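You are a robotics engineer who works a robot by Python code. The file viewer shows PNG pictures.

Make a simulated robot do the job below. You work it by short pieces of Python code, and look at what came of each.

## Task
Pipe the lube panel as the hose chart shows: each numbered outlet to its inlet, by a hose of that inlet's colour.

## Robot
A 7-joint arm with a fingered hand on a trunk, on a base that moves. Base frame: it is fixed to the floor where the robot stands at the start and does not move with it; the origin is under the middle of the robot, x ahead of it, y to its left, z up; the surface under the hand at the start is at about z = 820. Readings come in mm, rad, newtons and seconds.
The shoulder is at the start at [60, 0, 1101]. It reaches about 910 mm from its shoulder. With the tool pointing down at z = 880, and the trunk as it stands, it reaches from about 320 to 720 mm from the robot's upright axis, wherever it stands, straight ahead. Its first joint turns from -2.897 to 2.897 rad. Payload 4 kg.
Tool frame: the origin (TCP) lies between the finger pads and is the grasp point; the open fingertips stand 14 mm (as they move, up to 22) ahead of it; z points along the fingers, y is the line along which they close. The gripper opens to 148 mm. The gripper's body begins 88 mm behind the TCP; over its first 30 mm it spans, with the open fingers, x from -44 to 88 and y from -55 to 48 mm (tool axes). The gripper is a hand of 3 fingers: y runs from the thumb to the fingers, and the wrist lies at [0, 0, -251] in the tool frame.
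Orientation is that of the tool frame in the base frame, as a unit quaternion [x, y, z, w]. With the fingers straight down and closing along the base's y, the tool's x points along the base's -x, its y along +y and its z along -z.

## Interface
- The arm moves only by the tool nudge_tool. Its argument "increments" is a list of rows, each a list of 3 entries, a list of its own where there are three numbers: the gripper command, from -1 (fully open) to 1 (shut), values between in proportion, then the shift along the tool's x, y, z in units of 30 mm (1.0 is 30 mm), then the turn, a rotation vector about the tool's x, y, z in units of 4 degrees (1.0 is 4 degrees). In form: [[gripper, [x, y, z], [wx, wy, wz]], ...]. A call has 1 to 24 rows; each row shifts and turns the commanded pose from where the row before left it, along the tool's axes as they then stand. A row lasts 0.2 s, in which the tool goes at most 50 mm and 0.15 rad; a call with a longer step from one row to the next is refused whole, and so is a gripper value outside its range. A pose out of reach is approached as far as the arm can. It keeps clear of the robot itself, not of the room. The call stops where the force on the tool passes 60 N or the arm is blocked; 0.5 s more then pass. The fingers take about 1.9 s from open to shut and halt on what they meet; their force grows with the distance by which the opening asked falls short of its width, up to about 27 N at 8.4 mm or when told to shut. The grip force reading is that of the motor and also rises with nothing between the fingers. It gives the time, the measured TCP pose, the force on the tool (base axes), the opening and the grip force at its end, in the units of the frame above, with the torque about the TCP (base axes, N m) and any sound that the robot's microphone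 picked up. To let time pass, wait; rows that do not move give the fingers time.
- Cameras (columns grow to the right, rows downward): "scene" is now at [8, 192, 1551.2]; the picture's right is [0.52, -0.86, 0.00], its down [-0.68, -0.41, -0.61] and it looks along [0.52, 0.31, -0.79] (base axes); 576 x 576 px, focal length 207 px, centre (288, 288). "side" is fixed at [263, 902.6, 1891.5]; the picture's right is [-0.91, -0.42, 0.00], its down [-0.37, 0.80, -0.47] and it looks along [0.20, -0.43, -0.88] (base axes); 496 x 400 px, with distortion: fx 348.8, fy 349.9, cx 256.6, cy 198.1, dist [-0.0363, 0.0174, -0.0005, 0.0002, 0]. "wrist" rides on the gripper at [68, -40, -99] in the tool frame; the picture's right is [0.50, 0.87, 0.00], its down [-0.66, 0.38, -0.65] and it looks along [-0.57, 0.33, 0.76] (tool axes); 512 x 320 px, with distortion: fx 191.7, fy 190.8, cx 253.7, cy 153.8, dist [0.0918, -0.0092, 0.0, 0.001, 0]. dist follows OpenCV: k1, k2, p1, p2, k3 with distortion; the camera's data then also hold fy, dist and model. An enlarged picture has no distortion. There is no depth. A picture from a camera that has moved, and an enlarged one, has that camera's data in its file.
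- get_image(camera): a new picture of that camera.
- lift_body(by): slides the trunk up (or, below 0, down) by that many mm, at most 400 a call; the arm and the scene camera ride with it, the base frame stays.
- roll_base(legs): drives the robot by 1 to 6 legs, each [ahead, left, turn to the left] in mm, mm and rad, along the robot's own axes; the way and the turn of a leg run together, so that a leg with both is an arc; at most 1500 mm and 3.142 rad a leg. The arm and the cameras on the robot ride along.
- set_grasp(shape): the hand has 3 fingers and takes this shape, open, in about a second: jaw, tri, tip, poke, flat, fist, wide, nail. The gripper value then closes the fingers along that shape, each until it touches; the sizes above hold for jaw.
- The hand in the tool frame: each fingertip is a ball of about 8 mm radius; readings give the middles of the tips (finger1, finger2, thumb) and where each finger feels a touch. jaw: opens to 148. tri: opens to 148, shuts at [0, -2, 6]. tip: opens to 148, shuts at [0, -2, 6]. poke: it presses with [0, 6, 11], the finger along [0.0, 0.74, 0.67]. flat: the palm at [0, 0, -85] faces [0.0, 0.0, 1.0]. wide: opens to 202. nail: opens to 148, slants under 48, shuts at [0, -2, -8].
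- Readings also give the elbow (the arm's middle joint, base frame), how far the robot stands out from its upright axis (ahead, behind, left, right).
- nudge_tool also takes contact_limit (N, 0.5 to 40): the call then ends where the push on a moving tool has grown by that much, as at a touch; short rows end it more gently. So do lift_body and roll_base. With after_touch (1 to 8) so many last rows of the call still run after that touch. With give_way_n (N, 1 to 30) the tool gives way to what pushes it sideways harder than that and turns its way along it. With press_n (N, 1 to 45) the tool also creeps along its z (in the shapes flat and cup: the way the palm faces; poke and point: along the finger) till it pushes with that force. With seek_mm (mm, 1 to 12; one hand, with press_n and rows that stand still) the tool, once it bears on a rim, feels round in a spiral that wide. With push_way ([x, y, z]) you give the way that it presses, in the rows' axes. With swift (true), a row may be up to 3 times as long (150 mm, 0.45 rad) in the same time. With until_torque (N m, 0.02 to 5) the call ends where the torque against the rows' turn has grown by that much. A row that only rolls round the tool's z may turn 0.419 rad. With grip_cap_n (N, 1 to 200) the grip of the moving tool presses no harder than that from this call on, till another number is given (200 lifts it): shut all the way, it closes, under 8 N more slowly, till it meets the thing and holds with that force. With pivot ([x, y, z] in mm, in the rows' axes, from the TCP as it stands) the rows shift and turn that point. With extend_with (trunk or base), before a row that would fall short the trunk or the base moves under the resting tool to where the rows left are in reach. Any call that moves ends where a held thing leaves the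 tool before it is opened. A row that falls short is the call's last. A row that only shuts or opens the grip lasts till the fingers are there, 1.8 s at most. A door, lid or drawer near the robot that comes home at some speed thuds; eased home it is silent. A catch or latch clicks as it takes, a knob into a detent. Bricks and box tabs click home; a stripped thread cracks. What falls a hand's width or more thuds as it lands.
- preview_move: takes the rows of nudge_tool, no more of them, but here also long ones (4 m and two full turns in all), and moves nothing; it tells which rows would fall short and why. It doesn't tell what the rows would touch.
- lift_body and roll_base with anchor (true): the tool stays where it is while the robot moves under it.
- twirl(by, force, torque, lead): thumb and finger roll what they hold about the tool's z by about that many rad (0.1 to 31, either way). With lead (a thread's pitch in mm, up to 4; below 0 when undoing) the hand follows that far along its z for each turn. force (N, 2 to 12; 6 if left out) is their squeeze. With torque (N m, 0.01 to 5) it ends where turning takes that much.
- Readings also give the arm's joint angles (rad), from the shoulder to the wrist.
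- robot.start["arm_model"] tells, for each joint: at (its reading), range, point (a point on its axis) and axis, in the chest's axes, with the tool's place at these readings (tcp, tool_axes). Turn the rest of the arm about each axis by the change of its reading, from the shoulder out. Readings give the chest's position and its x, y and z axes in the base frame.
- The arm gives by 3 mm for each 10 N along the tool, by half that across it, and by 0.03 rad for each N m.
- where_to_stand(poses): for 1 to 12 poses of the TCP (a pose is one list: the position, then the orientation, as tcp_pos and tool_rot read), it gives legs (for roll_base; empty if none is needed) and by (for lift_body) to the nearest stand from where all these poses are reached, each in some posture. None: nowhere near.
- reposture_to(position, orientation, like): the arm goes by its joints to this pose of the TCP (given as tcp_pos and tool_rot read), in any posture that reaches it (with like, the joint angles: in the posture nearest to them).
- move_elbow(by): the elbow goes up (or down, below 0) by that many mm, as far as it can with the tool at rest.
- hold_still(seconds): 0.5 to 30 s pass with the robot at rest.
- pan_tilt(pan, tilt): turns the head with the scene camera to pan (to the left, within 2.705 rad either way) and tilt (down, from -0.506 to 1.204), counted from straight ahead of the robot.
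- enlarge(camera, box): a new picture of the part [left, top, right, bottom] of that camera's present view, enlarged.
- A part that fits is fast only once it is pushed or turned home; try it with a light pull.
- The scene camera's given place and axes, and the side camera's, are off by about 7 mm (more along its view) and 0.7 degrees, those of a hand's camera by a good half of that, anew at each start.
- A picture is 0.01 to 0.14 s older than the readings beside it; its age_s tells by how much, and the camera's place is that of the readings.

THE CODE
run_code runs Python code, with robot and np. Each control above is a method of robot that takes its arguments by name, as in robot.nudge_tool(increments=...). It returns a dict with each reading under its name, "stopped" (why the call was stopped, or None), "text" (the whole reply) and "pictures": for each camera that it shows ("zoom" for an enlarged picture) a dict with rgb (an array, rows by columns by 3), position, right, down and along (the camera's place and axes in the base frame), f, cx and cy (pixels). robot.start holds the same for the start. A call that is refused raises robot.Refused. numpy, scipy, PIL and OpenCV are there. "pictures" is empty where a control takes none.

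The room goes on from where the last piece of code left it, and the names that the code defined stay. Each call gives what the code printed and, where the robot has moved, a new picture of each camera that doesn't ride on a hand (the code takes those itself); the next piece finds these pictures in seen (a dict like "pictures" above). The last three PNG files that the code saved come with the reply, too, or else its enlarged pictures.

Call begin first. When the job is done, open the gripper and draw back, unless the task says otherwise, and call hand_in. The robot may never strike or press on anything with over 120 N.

Request:
begin()

```text
The code runs in /workdir/runs/start0.
time: 0.0
tcp_pos: [332.8, -118.5, 1131.8]
tool_rot: [0.0, 1.0, -0.001, 0.0]
ft_force: [-0.1, -0.4, -0.6]
moment: [-0.03, 0.0, -0.01]
grip_width: 148.1
finger_force: 0.0
shape: jaw
fingertips: [[70.3, 41.1, 6.2], [-70.3, 41.2, 6.1], [0.8, -82.1, 5.5]]
joint angles: [-0.262, -0.216, -0.569, 2.037, -0.12, 1.29, -1.834]
elbow: [27.0, -29.3, 1437.1]
trunk travel left (down, up): [-536.0, 54.0]
robot x, y, heading: [-1.1, 1.4, -0.004]
stands out: [415.0, 285.0, 339.0, 261.0]
chest position: [-0.3, 0.2, 1101.6]
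chest axes: [[1.0, 0.0, 0.0], [0.0, 1.0, 0.0], [0.0, 0.0, 1.0]]
head pan, tilt: [0.543, 0.918]
at 0 s; pictures: scene, side
```

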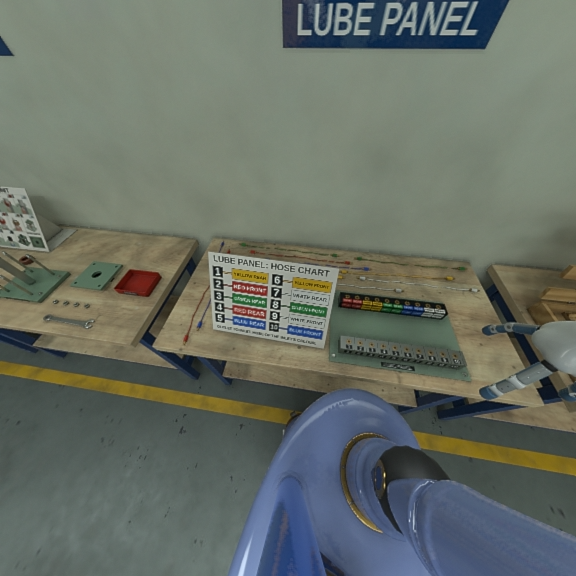

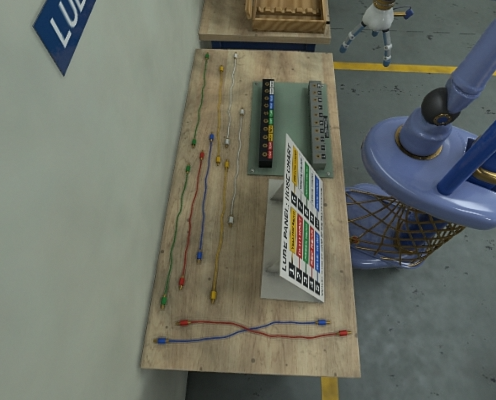

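```python
import cv2, os
from PIL import Image
print(robot.start.keys())
print(robot.start['arm_model'])
for k,v in robot.start['pictures'].items():
    print(k,{a:b for a,b in v.items() if a!='rgb'})
r=robot.enlarge(camera='scene',box=[200,240,345,360])
r2=robot.enlarge(camera='scene',box=[325,260,485,400])
r3=robot.enlarge(camera='side',box=[230,60,350,190])
print(r['text'])
```

```text
dict_keys(['stopped', 'text', 'time', 'tcp_pos', 'tool_rot', 'ft_force', 'moment', 'grip_width', 'finger_force', 'shape', 'fingertips', 'joint angles', 'elbow', 'trunk travel left (down, up)', 'robot x, y, heading', 'stands out', 'chest position', 'chest axes', 'head pan, tilt', 'pictures', 'arm_model'])
{'at': [-0.26162, -0.21712, -0.56985, 2.0375, -0.1213, 1.28962, -1.83452], 'range': [[-2.86234, 2.86234], [-1.46608, 2.05949], [-2.56563, 2.56563], [0.03491, 2.56563], [-2.86234, 2.86234], [-2.00713, 2.00713], [-3.00197, 3.00197]], 'point': [[60.0, 0.0, -161.7], [60.0, 0.0, 0.2], [39.0, -5.7, 98.8], [24.1, -30.1, 335.5], [128.6, -62.9, 341.6], [332.6, -117.9, 280.6], [332.6, -117.9, 210.6]], 'axis': [[0.0, 0.0, -1.0], [-0.2586, 0.966, 0.0], [-0.208, -0.0557, 0.9765], [0.2912, 0.9496, 0.1162], [0.9275, -0.2504, -0.2775], [0.2607, 0.9654, 0.0], [0.0, 0.0, -1.0]], 'slides': [False, False, False, False, False, False, False], 'tcp': [332.6, -117.9, 29.9], 'tool_axes': [[-1.0, -0.0001, 0.0], [-0.0001, 1.0, 0.0], [0.0, 0.0, -1.0]]}
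scene {'position': array([   8. ,  192. , 1551.2]), 'right': array([ 0.5161, -0.8565,  0.    ]), 'down': array([-0.6807, -0.4102, -0.6069]), 'along': array([ 0.5198,  0.3132, -0.7948]), 'f': 207.2, 'cx': 288.0, 'cy': 288.0, 'age_s': 0.04}
wrist {'position': array([ 264.3, -157.3, 1230.8]), 'right': array([-4.996e-01,  8.663e-01, -2.000e-04]), 'down': array([0.6562, 0.3786, 0.6526]), 'along': array([ 0.5654,  0.3259, -0.7577]), 'f': 191.7, 'cx': 253.7, 'cy': 153.8, 'fy': 190.8, 'dist': array([ 0.0918, -0.0092,  0.    ,  0.001 ,  0.    ]), 'model': 'radial', 'age_s': 0.047}
side {'position': array([ 263. ,  902.6, 1891.5]), 'right': array([-0.9063, -0.4226,  0.    ]), 'down': array([-0.372 ,  0.7979, -0.4744]), 'along': array([ 0.2005, -0.4299, -0.8803]), 'f': 348.8, 'cx': 256.6, 'cy': 198.1, 'fy': 349.9, 'dist': array([-0.0363,  0.0174, -0.0005,  0.0002,  0.    ]), 'model': 'radial', 'age_s': 0.049}
3.97 times; it has an f, cx and cy of its own
at 0 s; pictures: 002_zoom.png, 003_zoom.png, 004_zoom.png
```

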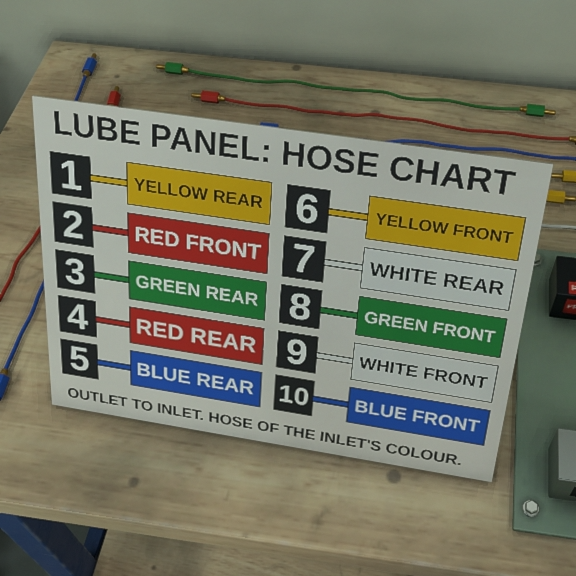

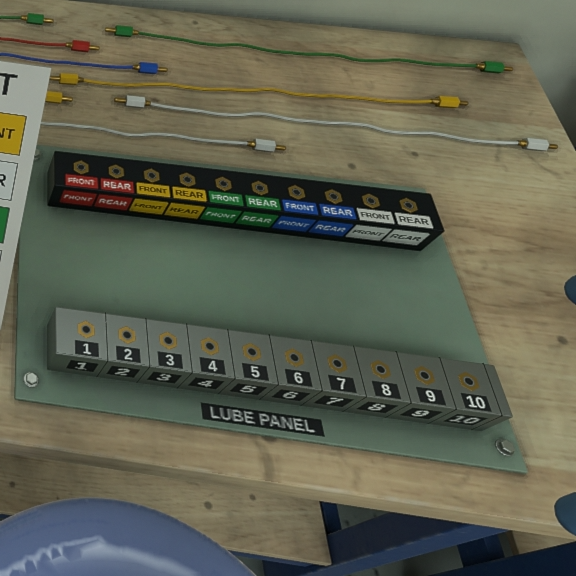

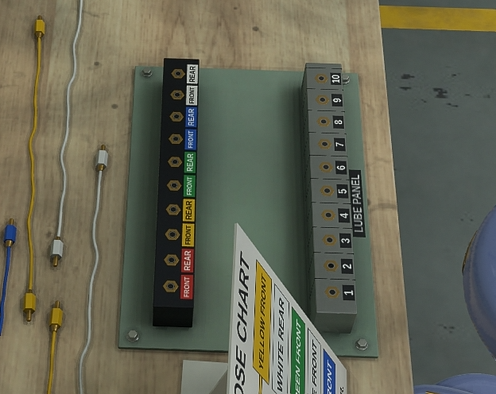

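```python
r=robot.enlarge(camera='side',box=[150,40,290,180])
r2=robot.enlarge(camera='side',box=[135,150,295,320])
r3=robot.enlarge(camera='side',box=[140,260,370,390])
for x in (r,r2,r3):
    print({a:b for a,b in x['pictures']['zoom'].items() if a!='rgb'}, x['pictures']['zoom']['rgb'].shape)
```

```text
{'position': array([ 263. ,  902.6, 1891.5]), 'right': array([-0.9063, -0.4226,  0.    ]), 'down': array([-0.372 ,  0.7979, -0.4744]), 'along': array([ 0.2005, -0.4299, -0.8803]), 'f': 976.2, 'cx': 351.4, 'cy': 444.8, 'age_s': 0.049} (394, 496, 3)
{'position': array([ 263. ,  902.6, 1891.5]), 'right': array([-0.9063, -0.4226,  0.    ]), 'down': array([-0.372 ,  0.7979, -0.4744]), 'along': array([ 0.2005, -0.4299, -0.8803]), 'f': 805.6, 'cx': 345.0, 'cy': 111.2, 'age_s': 0.049} (394, 496, 3)
{'position': array([ 263. ,  902.6, 1891.5]), 'right': array([-0.9063, -0.4226,  0.    ]), 'down': array([-0.372 ,  0.7979, -0.4744]), 'along': array([ 0.2005, -0.4299, -0.8803]), 'f': 742.8, 'cx': 251.5, 'cy': -52.2, 'age_s': 0.049} (394, 496, 3)
at 0 s; pictures: 005_zoom.png, 006_zoom.png, 007_zoom.png
```

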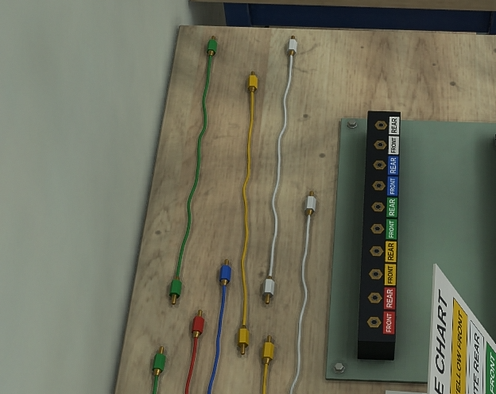

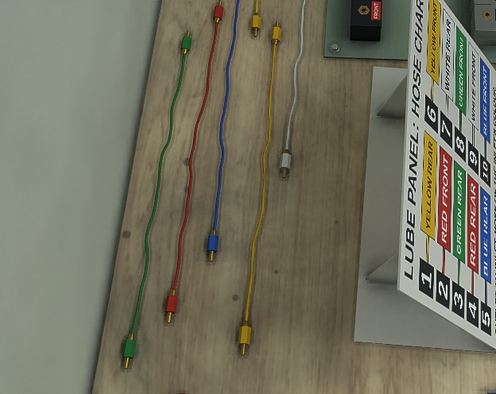

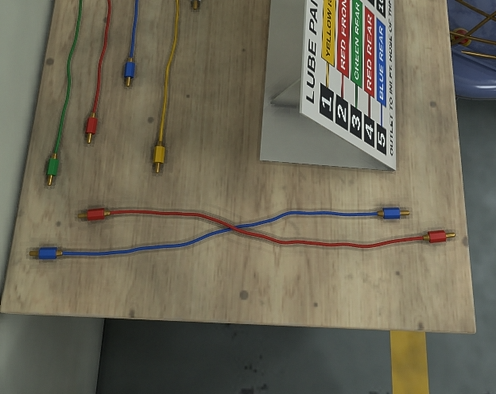

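```python
from scipy.spatial.transform import Rotation as Rot
np.set_printoptions(precision=2,suppress=True,linewidth=150)
def Kd(p):
    K=np.array([[p['f'],0,p['cx']],[0,p.get('fy',p['f']),p['cy']],[0,0,1.]])
    return K,np.array(p.get('dist',np.zeros(5)),float)
def ray(p,uv):
    K,d=Kd(p)
    n=cv2.undistortPointsIter(np.array([[uv]],float),K,d,None,None,(3,50,1e-9))[0,0] if hasattr(cv2,'undistortPointsIter') else cv2.undistortPoints(np.array([[uv]],float),K,d)[0,0]
    v=n[0]*p['right']+n[1]*p['down']+p['along']
    return np.array(p['position'],float),v/np.linalg.norm(v)
def onz(p,uv,z):
    o,v=ray(p,uv); return o+v*(z-o[2])/v[2]
def proj(p,X):
    X=np.atleast_2d(np.array(X,float))-p['position']
    c=np.stack([X@p['right'],X@p['down'],X@p['along']],1)
    K,d=Kd(p)
    return cv2.projectPoints(c,np.zeros(3),np.zeros(3),K,d)[0][:,0]
def tri(obs):
    A=np.zeros((3,3));b=np.zeros(3);rs=[]
    for p,uv in obs:
        o,v=ray(p,uv);M=np.eye(3)-np.outer(v,v);A+=M;b+=M@o;rs.append((o,M))
    X=np.linalg.solve(A,b)
    return X,[round(float(np.linalg.norm(M@(X-o))),2) for o,M in rs]
S=robot.start['pictures']['side'];C=robot.start['pictures']['scene']
for n,uv in dict(c1=(196,49),c2=(333,53),c3=(361,377),c4=(141,369)).items(): print(n,onz(S,uv,820))
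for n,uv in dict(c1=(472,263),c2=(542,405),c3=(153,348),c4=(214,237)).items(): print(n,onz(C,uv,820))
zs=robot.enlarge(camera='scene',box=[325,260,485,400])['pictures']['zoom']
zd=robot.enlarge(camera='side',box=[230,60,350,190])['pictures']['zoom']
for n,a,b in [('o1',(86,329),(332,292)),('o10',(469,381),(323,78)),('i1',(81,166),(171,286)),('i10',(408,204),(178,73)),('bolt',(31,379),(362,344)),('bolt2',(505,447),(345,78))]:
    print(n,tri([(zs,a),(zd,b)]))
w=robot.get_image(camera='wrist')['pictures']['wrist']
Image.fromarray(w['rgb']).resize((1024,640)).save('w.png')
```

```text
c1 [1083.95 -202.63  820.  ]
c2 [ 507.91 -441.86  820.  ]
c3 [  9.62 764.51 820.  ]
c4 [ 571.1  1004.62  820.  ]
c1 [1082.39 -211.21  820.  ]
c2 [ 501.74 -430.49  820.  ]
c3 [ -2.23 758.9  820.  ]
c4 [ 577.88 1007.76  820.  ]
o1 (array([366.85, 158.9 , 868.44]), [2.79, 2.79])
o10 (array([ 498.63, -160.61,  870.66]), [1.76, 1.76])
i1 (array([541.89, 233.51, 872.62]), [2.0, 2.0])
i10 (array([676.55, -85.71, 871.94]), [2.11, 2.11])
bolt (array([312.24, 184.33, 826.76]), [3.15, 3.15])
bolt2 (array([ 480.65, -219.32,  825.67]), [2.75, 2.75])
at 0 s; pictures: w.png
```

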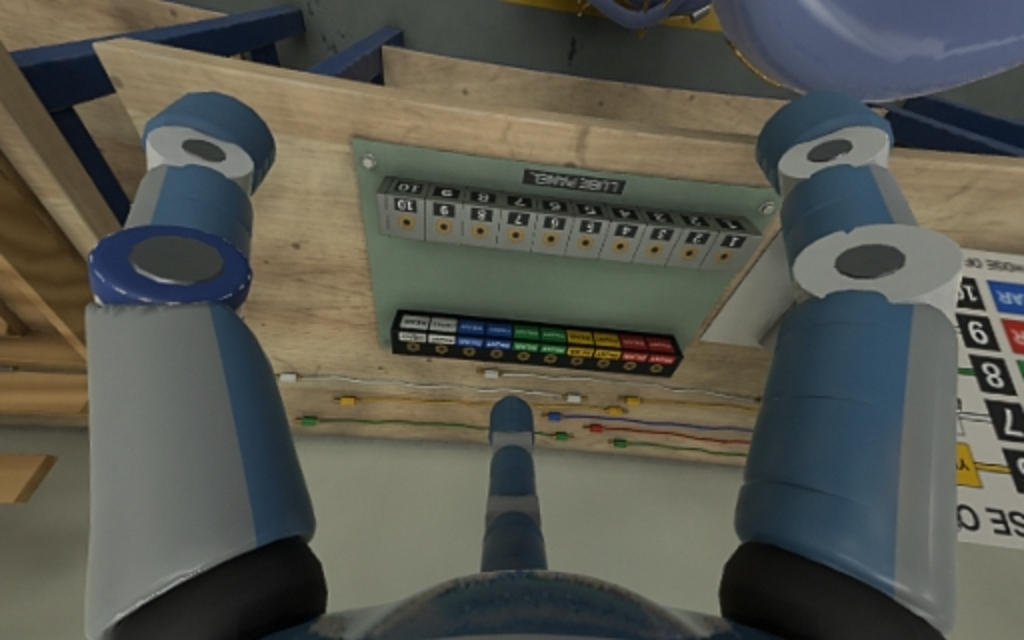

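```python
TH=np.radians(22.5)
U=np.array([np.cos(TH),np.sin(TH),0]);V=np.array([-np.sin(TH),np.cos(TH),0]);Z=np.array([0,0,1.])
RT=np.stack([U,V,Z],1)
def T(X): return np.array(X,float)@RT
def B(t): return np.array(t,float)@RT.T
z1=robot.enlarge(camera='side',box=[150,40,290,180])['pictures']['zoom']
z2=robot.enlarge(camera='side',box=[135,150,295,320])['pictures']['zoom']
z3=robot.enlarge(camera='side',box=[140,260,370,390])['pictures']['zoom']
H={'G1':((z1,(212,46)),(z1,(175,289))),'Y1':((z1,(253,82)),(z1,(244,337))),'W1':((z1,(293,45)),(z1,(269,288))),
'W2':((z1,(311,204)),(z2,(286,162))),'Y2':((z1,(268,351)),(z2,(245,335))),'B1':((z1,(225,273)),(z2,(213,244))),
'R1':((z1,(198,324)),(z2,(171,302))),'G2':((z1,(159,361)),(z2,(129,347))),'R2':((z3,(96,214)),(z3,(436,236))),'B2':((z3,(47,253)),(z3,(391,213)))}
HP={}
for k,(a,b) in H.items():
    A=T(onz(*a,828));Bb=T(onz(*b,828));HP[k]=(A,Bb)
    print(k,A,Bb,np.linalg.norm(A-Bb).round())
for n,a,b in [('o1',(86,329),(332,292)),('o10',(469,381),(323,78)),('i1',(81,166),(171,286)),('i10',(408,204),(178,73))]:
    print(n,T(tri([(zs,a),(zd,b)])[0]))
for n,uv,z in [('chartbase',(261,160),822),('chartbase2',(396,170),822)]: print(n,T(onz(z3,uv,z)))
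zc=robot.enlarge(camera='scene',box=[200,240,345,360])['pictures']['zoom']
print('chart top L',T(tri([(zc,(33,96)),(z3,(301,113))])[0]))
print('chart top R',T(tri([(zc,(553,162)),(zd,(237,224))])[0]))
print('chart bot R',T(onz(zc,(492,481),822)),'L',T(onz(zc,(51,404),822)))
def g_of(w): return 1-2*w/148.
Z3=[0,0,0]
for sh in ['jaw','tip','nail','tri']:
    r=robot.set_grasp(shape=sh)
    for wd in (45,25,12):
        r=robot.nudge_tool(increments=[[g_of(wd),Z3,Z3]]*2)
        print(sh,wd,r['grip_width'],r['fingertips'],r['finger_force'])
print(r['text'])
```

```text
G1 [ 865.76 -547.89  828.  ] [862.49 -68.28 828.  ] 480.0
Y1 [ 793.35 -469.82  828.  ] [761.64   5.89 828.  ] 477.0
W1 [ 737.51 -555.8   828.  ] [735.47 -75.51 828.  ] 480.0
W2 [ 688.05 -226.83  828.  ] [695.27 248.07 828.  ] 475.0
Y2 [728.23  26.53 828.  ] [729.28 497.71 828.  ] 471.0
B1 [797.71 -98.33 828.  ] [786.   376.23 828.  ] 475.0
R1 [824.57 -12.2  828.  ] [832.04 458.79 828.  ] 471.0
G2 [868.22  48.2  828.  ] [877.82 519.56 828.  ] 471.0
R2 [807.23 581.79 828.  ] [346.29 589.88 828.  ] 461.0
B2 [865.35 633.82 828.  ] [405.42 562.95 828.  ] 465.0
o1 [399.74   6.42 868.44]
o10 [ 399.21 -339.2   870.66]
i1 [590.     8.36 872.62]
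i10 [ 592.25 -338.09  871.94]
chartbase [585.22 498.25 822.  ]
chartbase2 [394.73 503.82 822.  ]
chart top L [ 542.5   505.15 1086.08]
chart top R [ 529.14   84.27 1087.26]
chart bot R [377.91  87.87 822.  ] L [391.28 513.31 822.  ]
jaw 45 43.3 [[25.2, 14.5, 6.1], [-25.4, 15.2, 6.5], [0.1, -30.5, 5.6]] 0.1
jaw 25 24.2 [[12.2, 7.1, 3.9], [-11.9, 6.5, 3.0], [-0.1, -16.3, 3.1]] 0.1
jaw 12 12.8 [[10.8, 6.4, 4.7], [-11.2, 5.5, 5.1], [0.5, -14.9, 4.8]] 0.1
tip 45 43.5 [[25.8, 15.0, 5.7], [-25.8, 14.8, 6.0], [-0.3, -29.6, 6.5]] 0.0
tip 25 25.4 [[16.3, 10.6, 4.1], [-16.5, 10.2, 4.8], [-0.4, -19.9, 6.2]] 0.1
tip 12 11.5 [[10.6, 6.8, 5.4], [-11.5, 6.9, 6.5], [-0.2, -13.5, 5.8]] 0.1
nail 45 46.7 [[25.4, 13.8, -8.2], [-24.8, 15.5, -8.4], [0.4, -29.8, -7.5]] 0.1
nail 25 23.1 [[17.0, 9.9, -8.0], [-16.8, 10.6, -8.3], [-0.4, -20.1, -7.9]] 0.1
nail 12 11.2 [[10.9, 7.6, -7.8], [-10.8, 7.2, -8.2], [0.5, -13.8, -7.8]] 0.0
tri 45 43.7 [[25.8, 14.5, 6.0], [-26.5, 15.1, 6.0], [-0.2, -30.6, 6.3]] 0.0
tri 25 24.5 [[17.3, 10.5, 5.8], [-17.3, 10.1, 6.2], [-0.6, -20.2, 5.8]] 0.0
tri 12 12.1 [[11.0, 5.6, 5.9], [-10.9, 6.5, 6.5], [-0.5, -13.4, 5.7]] 0.0
time: 25.0
tcp_pos: [332.8, -118.5, 1131.8]
tool_rot: [0.0, 1.0, -0.001, 0.0]
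ft_force: [0.5, 0.2, -0.1]
mean force: [0.09, 0.06, -0.18]
moment: [0.0, 0.0, 0.04]
grip_width: 12.1
finger_force: 0.0
shape: tri
fingertips: [[11.0, 5.6, 5.9], [-10.9, 6.5, 6.5], [-0.5, -13.4, 5.7]]
joint angles: [-0.262, -0.216, -0.569, 2.037, -0.122, 1.29, -1.834]
elbow: [27.0, -29.3, 1437.1]
joints allow a turn about the tool's z of: [4.887, -2.269]
trunk travel left (down, up): [-536.0, 54.0]
robot x, y, heading: [-1.1, 1.4, -0.004]
stands out: [386.0, 285.0, 339.0, 261.0]
chest position: [-0.3, 0.2, 1101.6]
chest axes: [[1.0, 0.0, 0.0], [0.0, 1.0, 0.0], [0.0, 0.0, 1.0]]
head pan, tilt: [0.543, 0.918]
at 25 s; pictures: scene, side, 012_zoom.png, 013_zoom.png, 014_zoom.png
```

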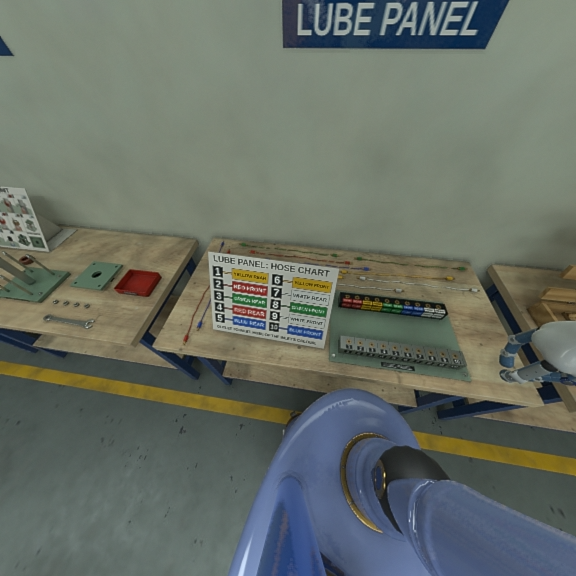

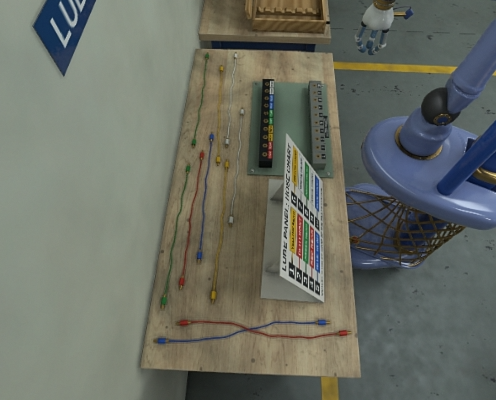

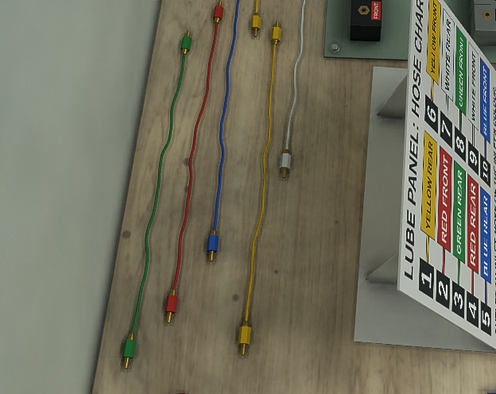

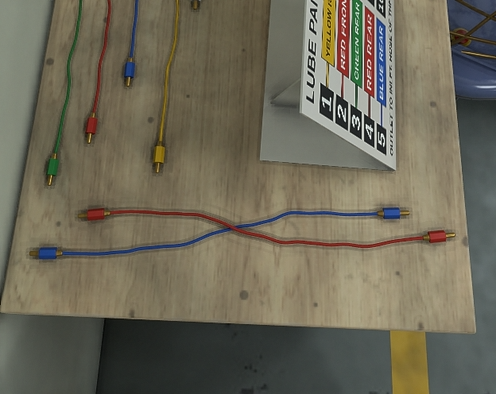

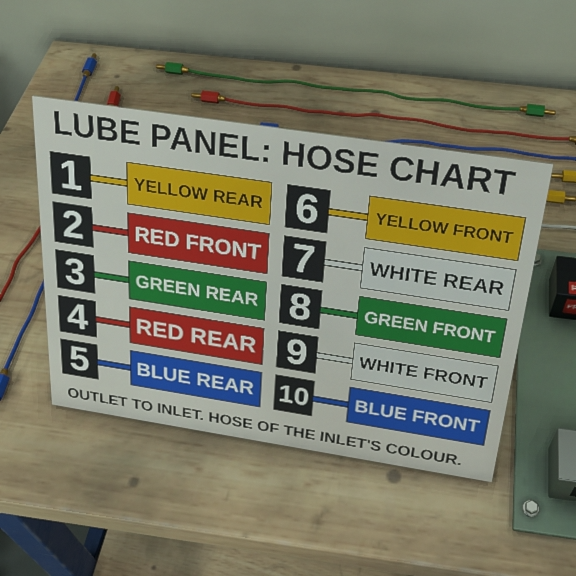

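```python
ST={'r':r,'g':g_of(12)}
def upd(r):
    ST['r']=r; return r
def pose():
    r=ST['r']; return np.array(r['tcp_pos'],float),Rot.from_quat(r['tool_rot']).as_matrix()
def rows_between(p0,R0,p1,R1,g,step=40,astep=0.12,nmin=1):
    rv=Rot.from_matrix(R0.T@R1).as_rotvec()
    n=max(nmin,int(np.ceil(np.linalg.norm(p1-p0)/step)),int(np.ceil(np.linalg.norm(rv)/astep)))
    rows=[];R=R0.copy();dR=Rot.from_rotvec(rv/n).as_matrix()
    for i in range(n):
        d=R.T@((p1-p0)/n)
        rows.append([float(g),(d/30).tolist(),(rv/n/np.radians(4)).tolist()])
        R=R@dR
    return rows
def show(r=None):
    r=r or ST['r']
    print('t',r['time'],'T',T(r['tcp_pos']),'F(T)',T(r['ft_force']),'w',r['grip_width'],'ff',r['finger_force'],'stop',r['stopped'],'q',r['joint angles'])
def save(img,name,s=1):
    im=Image.fromarray(img)
    if s!=1: im=im.resize((int(im.width*s),int(im.height*s)),Image.LANCZOS)
    im.save(name)
r=upd(robot.pan_tilt(pan=-0.5,tilt=1.0))
p=robot.get_image(camera='scene')['pictures']['scene']
uv=proj(p,np.array(r['tcp_pos'])+[0,0,80])[0];print(uv)
a=robot.enlarge(camera='scene',box=[int(uv[0]-90),int(uv[1]-90),int(uv[0]+90),int(uv[1]+90)])
a=robot.enlarge(camera='side',box=[330,0,430,80])
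a=robot.enlarge(camera='side',box=[320,100,496,290])
```

```text
[308.43 222.79]
at 27 s; pictures: scene, side, 034_zoom.png, 035_zoom.png, 036_zoom.png
```

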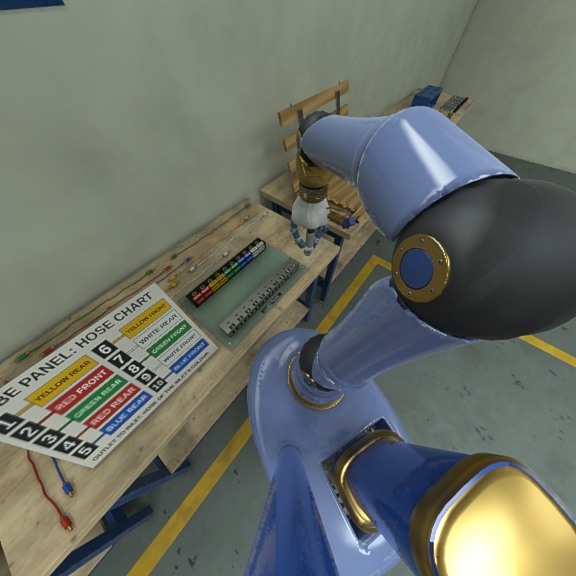

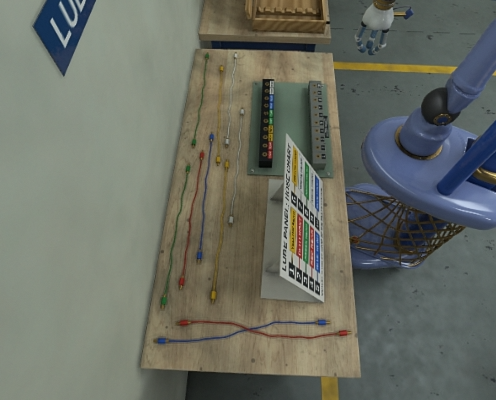

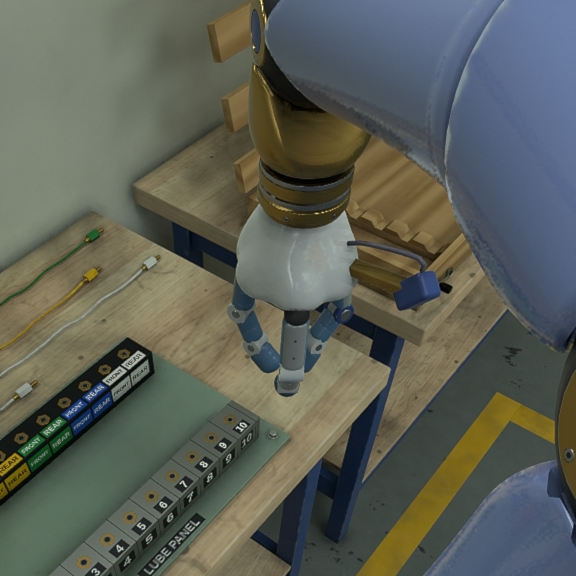

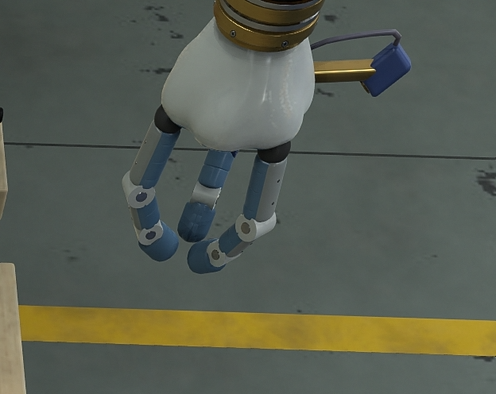

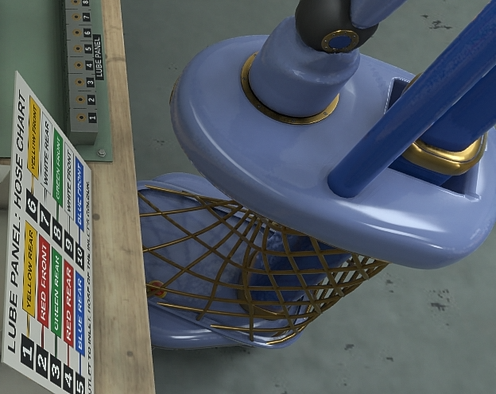

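```python
AM=robot.start['arm_model']
Q0=np.array(AM['at']);LIM=np.array(AM['range']);PT=np.array(AM['point']);AX=np.array(AM['axis']);AX/=np.linalg.norm(AX,axis=1)[:,None]
P0=np.array(AM['tcp']);R0_=np.array(AM['tool_axes']).T
def fk(q,jac=False):
    R=np.eye(3);t=np.zeros(3);ps=[];ax=[]
    for i in range(7):
        ps.append(R@PT[i]+t);ax.append(R@AX[i])
        Ri=Rot.from_rotvec(AX[i]*(q[i]-Q0[i])).as_matrix()
        t=t+R@(PT[i]-Ri@PT[i]);R=R@Ri
    p=R@P0+t;Rt=R@R0_
    if jac:
        ps=np.array(ps);ax=np.array(ax)
        return p,Rt,np.vstack([np.cross(ax,p-ps).T,ax.T]),ps
    return p,Rt
print(fk(np.zeros(7),True)[3],fk(np.zeros(7))[0])
def move(p1,R1=None,g=None,step=40,astep=0.12,tail=0,**kw):
    p0,R0=pose()
    if R1 is None:R1=R0
    if g is None:g=ST['g']
    ST['g']=g
    rows=rows_between(p0,R0,np.array(p1,float),R1,g,step,astep)+[[float(g),Z3,Z3]]*tail
    while rows:
        r=upd(robot.nudge_tool(increments=rows[:24],**kw));rows=rows[24:]
        if r['stopped']: print('STOP',r['stopped']);break
    return r
def err(p1,R1):
    p,R=pose();return np.round(T(p-p1),1),np.round(np.degrees(Rot.from_matrix(R1.T@R).magnitude()),1)
p,R=pose()
R1=R@Rot.from_rotvec([0,0,-2.0]).as_matrix()
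print(R1@np.array([-.57,.33,.76]))
r=move(B([200,-400,1130]),R1,g=-1);show();print(err(B([200,-400,1130]),R1))
w=robot.get_image(camera='wrist')['pictures']['wrist'];save(w['rgb'],'w.png',2)
```

```text
[[  60.      0.   -161.7 ]
 [  60.      0.      0.2 ]
 [  59.99   -0.08  101.17]
 [  96.54   -0.09  336.77]
 [  60.05   -0.1   440.23]
 [  60.05   -0.02  660.14]
 [  60.06   -0.02  730.14]] [ 60.08  -0.02 910.84]
[-0.54  0.38 -0.76]
t 30.3 T [ 208.25 -376.56 1129.7 ] F(T) [-0.3 -0.2 -0.4] w 145.9 ff 0.1 stop None q [-1.452, -1.246, -1.016, 1.766, -1.101, 2.011, -3.011]
(array([ 8.2, 23.4, -0.3]), np.float64(16.2))
at 30 s; pictures: scene, side, w.png
```

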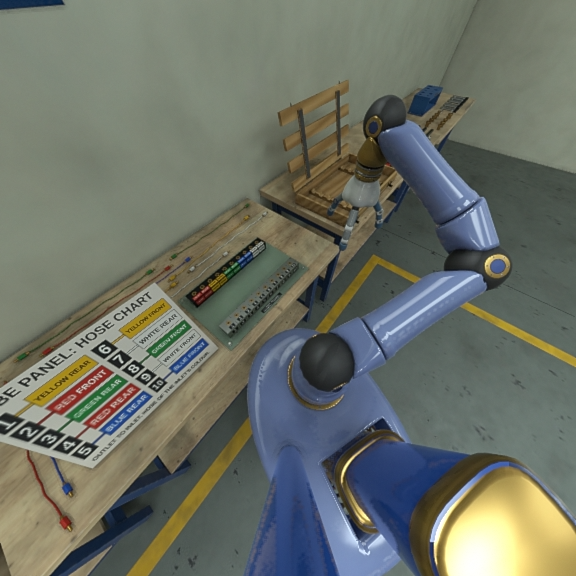

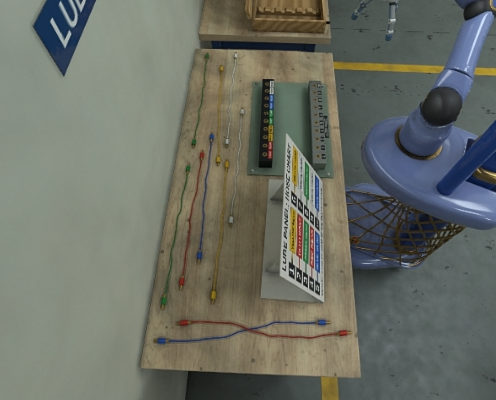

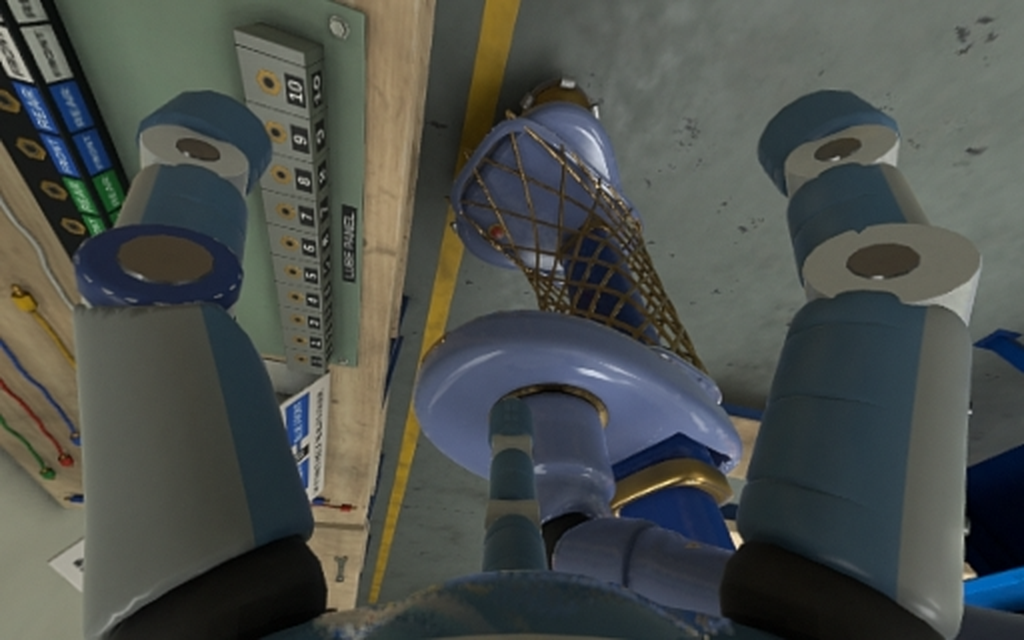

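```python
w_base=w
def chest():
    r=ST['r'];return np.array(r['chest position'],float),np.array(r['chest axes'],float).T
from scipy.optimize import least_squares
MID=LIM.mean(1);HALF=(LIM[:,1]-LIM[:,0])/2
def ik(p,R,q0,ch=None,wel=0.3,wq=0.3):
    c,A=ch or chest()
    pl=A.T@(p-c);Rl=A.T@R
    q0=np.clip(np.array(q0,float),LIM[:,0]+.02,LIM[:,1]-.02)
    def f(q):
        pp,RR,J,ps=fk(q,True)
        m=np.minimum(q-LIM[:,0],LIM[:,1]-q)
        return np.concatenate([(pp-pl),300*Rot.from_matrix(RR@Rl.T).as_rotvec(),wq*(q-q0),5*np.maximum(0,0.4-m),[wel*(340-ps[3][2])/100]])
    s=least_squares(f,q0,bounds=(LIM[:,0]+.005,LIM[:,1]-.005),max_nfev=60,xtol=1e-5,ftol=1e-5)
    e=np.linalg.norm(s.fun[:6])
    return s.x,e
def margin(q): 
    m=np.minimum(q-LIM[:,0],LIM[:,1]-q);return m
def tool(zdir,ydir):
    z=np.array(zdir,float);z/=np.linalg.norm(z);y=np.array(ydir,float);y=y-z*(y@z);y/=np.linalg.norm(y)
    return np.stack([np.cross(y,z),y,z],1)
def quat(R): return Rot.from_matrix(R).as_quat().tolist()
def repost(p,R,q):
    r=upd(robot.reposture_to(position=list(map(float,p)),orientation=quat(R),like=list(map(float,q))));return r
def wrist(name=None,s=2):
    w=robot.get_image(camera='wrist')['pictures']['wrist']
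    if name: save(w['rgb'],name,s)
    return w
Rd=tool([0,0,-1],V)
p1=B([130,-450,1000])
q,e=ik(p1,Rd,[0.9,0,0,2,0,1.2,-0.5]);print(q,e)
r=move(B([150,-420,1050]),Rd);show();print(err(B([150,-420,1050]),Rd))
wa=wrist('w.png')
r=move(B([30,-480,950]),Rd);show()
wb=wrist('w2.png')
```

```text
[ 1.69  0.47  0.88  1.84 -0.42  1.03 -2.61] 0.0020659711143277324
t 33.2 T [ 148.95 -419.64 1050.3 ] F(T) [-0.58 -0.09  0.  ] w 145.9 ff 0.1 stop None q [-1.155, -1.007, -1.403, 1.855, -0.986, 1.557, -2.053]
(array([-1.1,  0.4,  0.3]), np.float64(0.2))
t 34.7 T [  31.56 -479.37  946.5 ] F(T) [-0.09  0.04 -0.5 ] w 145.9 ff 0.0 stop None q [-1.005, -1.194, -1.607, 1.801, -1.208, 1.454, -2.332]
at 35 s; pictures: scene, side, w.png, w2.png
```

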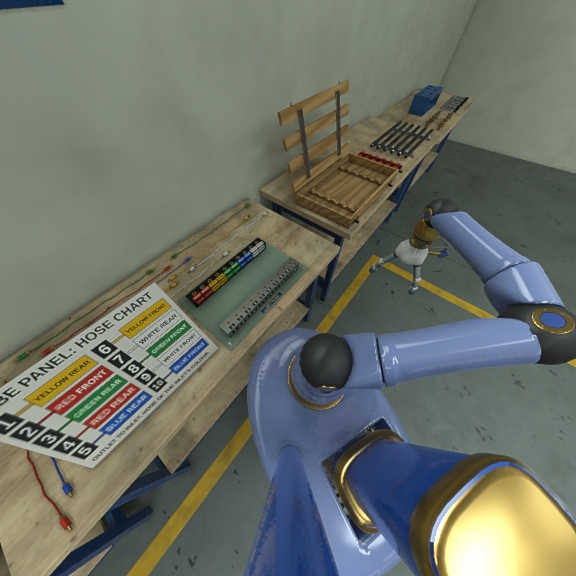

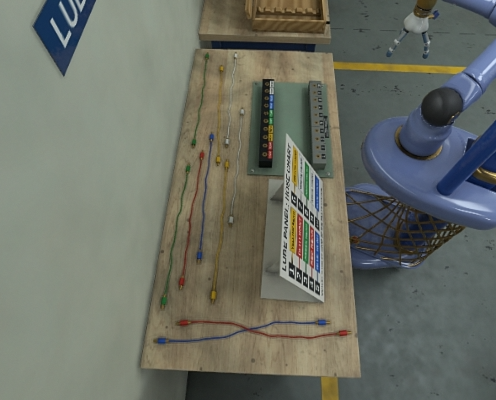

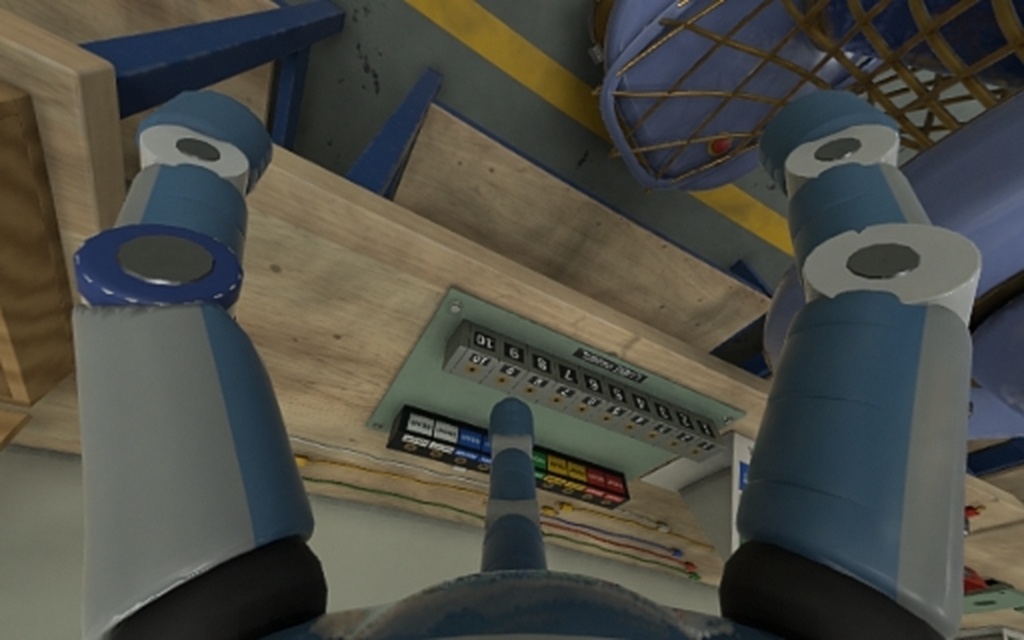

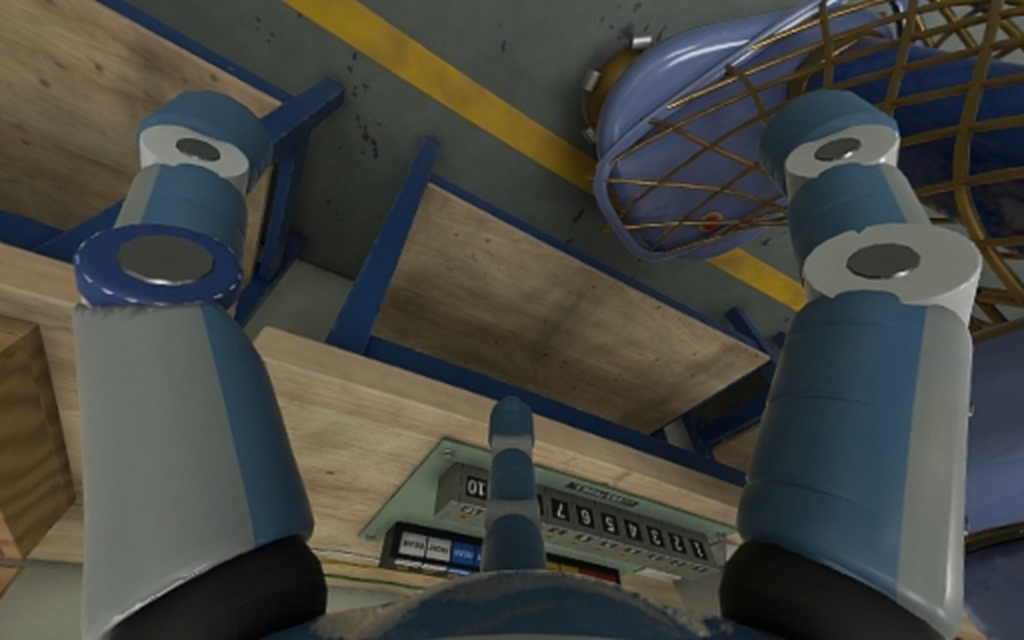

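```python
h=lambda a:(a[0]/2-.25,a[1]/2-.25)
print('foot',T(onz(wa,h((433,70)),0)),T(onz(wb,h((430,138)),0)))
print('footL',T(onz(wa,h((740,262)),0)),T(onz(wb,h((735,308)),0)))
X,e=tri([(wa,h((433,103))),(wb,h((430,182)))]);print('shelf',T(X),e)
X,e=tri([(wa,h((770,298))),(wb,h((770,355)))]);print('shelf',T(X),e)
X,e=tri([(wa,h((720,147))),(wb,h((712,221))),(w_base,h((495,235)))]);print('button',T(X),X,e)
for z in (150,200,250,300):
    print(z,'nose',T(onz(wa,h((645,188)),z)),T(onz(wb,h((640,258)),z)),T(onz(w_base,h((455,200)),z)),T(onz(wb,h((595,185)),z)),'shelf',T(onz(wb,h((600,270)),z)))
for z in (820,860,900):
    print(z,'plate',T(onz(w_base,h((416,400)),z)),T(onz(S,(362,150),z)),T(onz(C,(345,390),z)))
print('wheel',onz(wb,h((590,95)),60))
print('wall',T(onz(wb,h((330,272)),0)),T(onz(S,(187,385),0)))
print(robot.where_to_stand(poses=[list(B([865,-300,835]))+quat(tool(-Z*.707-V*.707,V))])['text'])
```

```text
foot [ 346.48 -523.97    0.  ] [ 347.46 -525.65    0.  ]
footL [350.98 628.62   0.  ] [346.12 629.38   0.  ]
shelf [ 349.49 -489.48  224.39] [0.34, 0.34]
shelf [325.35 553.89 271.  ] [8.4, 8.4]
button [111.86 115.08 221.44] [ 59.31 149.13 221.44] [0.4, 2.34, 2.14]
150 nose [277.58  75.59 150.  ] [294.49  96.52 150.  ] [247.73  72.62 150.  ] [ 192.26 -142.73  150.  ] shelf [380.35  28.24 150.  ]
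200 nose [267.78  48.85 200.  ] [276.05  62.24 200.  ] [246.98  48.3  200.  ] [ 179.52 -163.68  200.  ] shelf [357.13  -2.23 200.  ]
250 nose [257.99  22.11 250.  ] [257.61  27.97 250.  ] [246.22  23.97 250.  ] [ 166.77 -184.62  250.  ] shelf [333.9  -32.71 250.  ]
300 nose [248.2   -4.64 300.  ] [239.17  -6.31 300.  ] [245.46  -0.36 300.  ] [ 154.03 -205.57  300.  ] shelf [310.68 -63.18 300.  ]
820 plate [233.11 133.22 820.  ] [224.25 -66.77 820.  ] [250.85  13.91 820.  ]
860 plate [232.95  75.93 860.  ] [237.84 -36.9  860.  ] [241.55  22.69 860.  ]
900 plate [232.78  18.63 900.  ] [251.43  -7.04 900.  ] [232.26  31.46 900.  ]
wheel [ 149.88 -206.47   60.  ]
wall [ 907.43 -643.55    0.  ] [923.9  749.81   0.  ]
legs: None
by: None
at 35 s; pictures: scene, side
```

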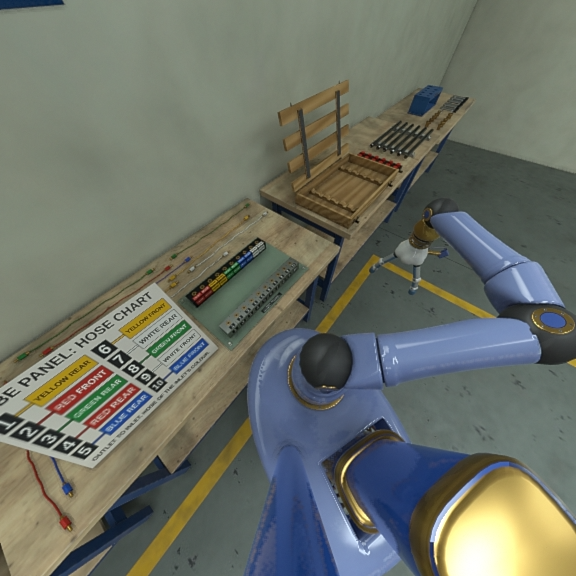

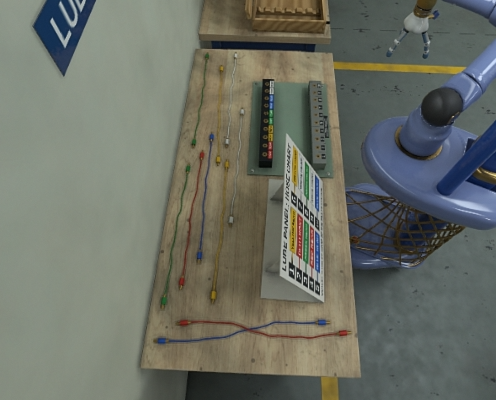

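```python
r=repost(np.array([332.8,-118.5,1131.8]),Rot.from_quat([0,1,0,0]).as_matrix(),Q0);show()
def base_pose():
    c,A=chest();return T(c),np.degrees(np.arctan2(A[1,0],A[0,0])-TH)
def base_to(u,v,hd=0,**kw):
    c,A=chest();d=A.T@(B([u,v,c[2]])-c)
    turn=TH+np.radians(hd)-np.arctan2(A[1,0],A[0,0])
    legs=[]
    if abs(turn)>0.02:
        legs.append([0,0,float(turn)]);d=Rot.from_rotvec([0,0,-turn]).apply(d);turn=0
    legs.append([float(d[0]),float(d[1]),float(turn)])
    r=upd(robot.roll_base(legs=legs,**kw));print('base',base_pose(),r['stopped'],r['robot x, y, heading']);return r
r=base_to(0,-200)
r=upd(robot.pan_tilt(pan=-0.3,tilt=0.95))
print(r['text'])
```

```text
t 36.9 T [ 261.76 -237.45 1132.3 ] F(T) [-0.25 -0.33 -0.4 ] w 145.9 ff 0.1 stop None q [-0.244, -0.215, -0.559, 2.035, -0.119, 1.292, -1.841]
base (array([   2.99, -199.75, 1102.1 ]), np.float64(0.6654889640408743)) None [80.0, -188.4, 0.403]
time: 41.0
tcp_pos: [431.8, -163.0, 1131.7]
tool_rot: [-0.202, 0.979, 0.0, 0.0]
ft_force: [-0.2, 0.0, 0.2]
moment: [-0.01, -0.01, -0.03]
grip_width: 145.9
finger_force: 0.1
shape: tri
fingertips: [[71.1, 41.4, 5.2], [-70.8, 41.1, 4.6], [-0.1, -82.3, 5.4]]
joint angles: [-0.246, -0.215, -0.559, 2.035, -0.117, 1.29, -1.841]
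elbow: [116.9, -198.8, 1437.8]
trunk travel left (down, up): [-536.0, 54.0]
robot x, y, heading: [79.9, -188.1, 0.403]
stands out: [416.0, 325.0, 319.0, 300.0]
chest position: [79.4, -183.7, 1102.1]
chest axes: [[0.9194, 0.3934, 0.0], [-0.3934, 0.9194, 0.0], [0.0, 0.0, 1.0]]
head pan, tilt: [-0.3, 0.949]
at 41 s; pictures: scene, side
```

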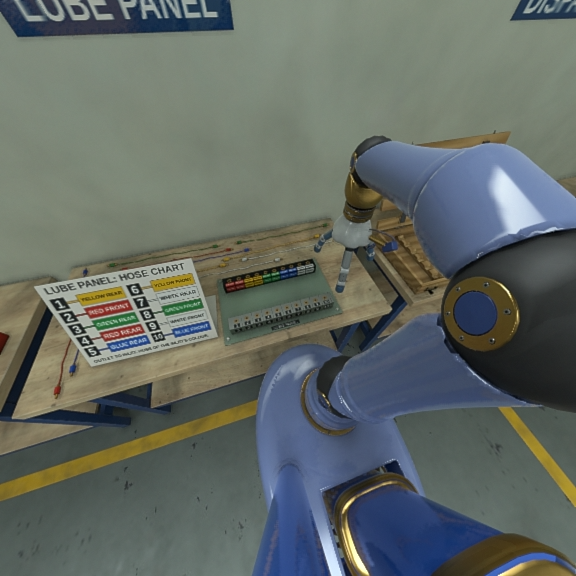

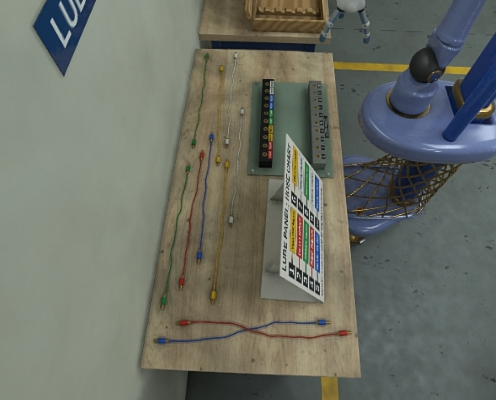

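```python
def Ldir(az): return np.cos(np.radians(az))*U+np.sin(np.radians(az))*V
TOPROT={'t':np.eye(3),'f1':Rot.from_rotvec([0,0,-np.radians(120)]).as_matrix()}
def RL(az,tau,top='t'):
    L=Ldir(az);t=np.radians(tau)
    return tool(-Z*np.cos(t)+L*np.sin(t),-(Z*np.sin(t)+L*np.cos(t)))@TOPROT[top]
def zoom_at(p,X,hw=48,cam='wrist'):
    uv=proj(p,X)[0];Hh,Ww=p['rgb'].shape[:2];hh=hw*Hh/Ww
    x=np.clip(uv[0],hw,Ww-hw);y=np.clip(uv[1],hh,Hh-hh)
    return robot.enlarge(camera=cam,box=[int(x-hw),int(y-hh),int(x+hw),int(y+hh)])['pictures']['zoom']
def tile(ims,name,cols=2):
    ims=[i['rgb'] if isinstance(i,dict) else i for i in ims]
    hh=max(i.shape[0] for i in ims);ww=max(i.shape[1] for i in ims);rows=(len(ims)+cols-1)//cols
    o=np.zeros((hh*rows,ww*cols,3),np.uint8)
    for k,i in enumerate(ims): o[(k//cols)*hh:(k//cols)*hh+i.shape[0],(k%cols)*ww:(k%cols)*ww+i.shape[1]]=i
    Image.fromarray(o).save(name)
OUT={k:np.array([399.5,6.4-38.4*(k-1),870.]) for k in range(1,11)}
INL={k:np.array([591,8.0-38.4*(k-1),870.]) for k in range(1,11)}
r=move(B([420,-200,920]),RL(-90,0),g=-1);show()
w=wrist('w.png');za=zoom_at(w,B(OUT[6]));zb=zoom_at(w,B(INL[6]))
r=move(B([690,-230,900]),RL(-60,15),g=-1,step=40) if False else r
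r=move(B([560,-220,960]),RL(-70,10));r=move(B([688,-227,880]),RL(-70,10));show()
w2=wrist('w2.png');zc=zoom_at(w2,B([688,-227,828]),42)
tile([za,zb,zc],'z.png')
```

```text
t 43.0 T [ 420.71 -197.86  920.4 ] F(T) [-0.02  0.22  0.5 ] w 145.9 ff 0.1 stop None q [-0.325, 0.33, -0.377, 2.203, 0.202, 0.641, -1.756]
t 45.5 T [ 685.42 -227.74  881.9 ] F(T) [-2.66 -0.41  5.6 ] w 146.3 ff 0.0 stop None q [-0.157, 1.051, -0.312, 1.009, 0.12, 1.065, -1.967]
at 45 s; pictures: scene, side, w.png, w2.png, z.png
```

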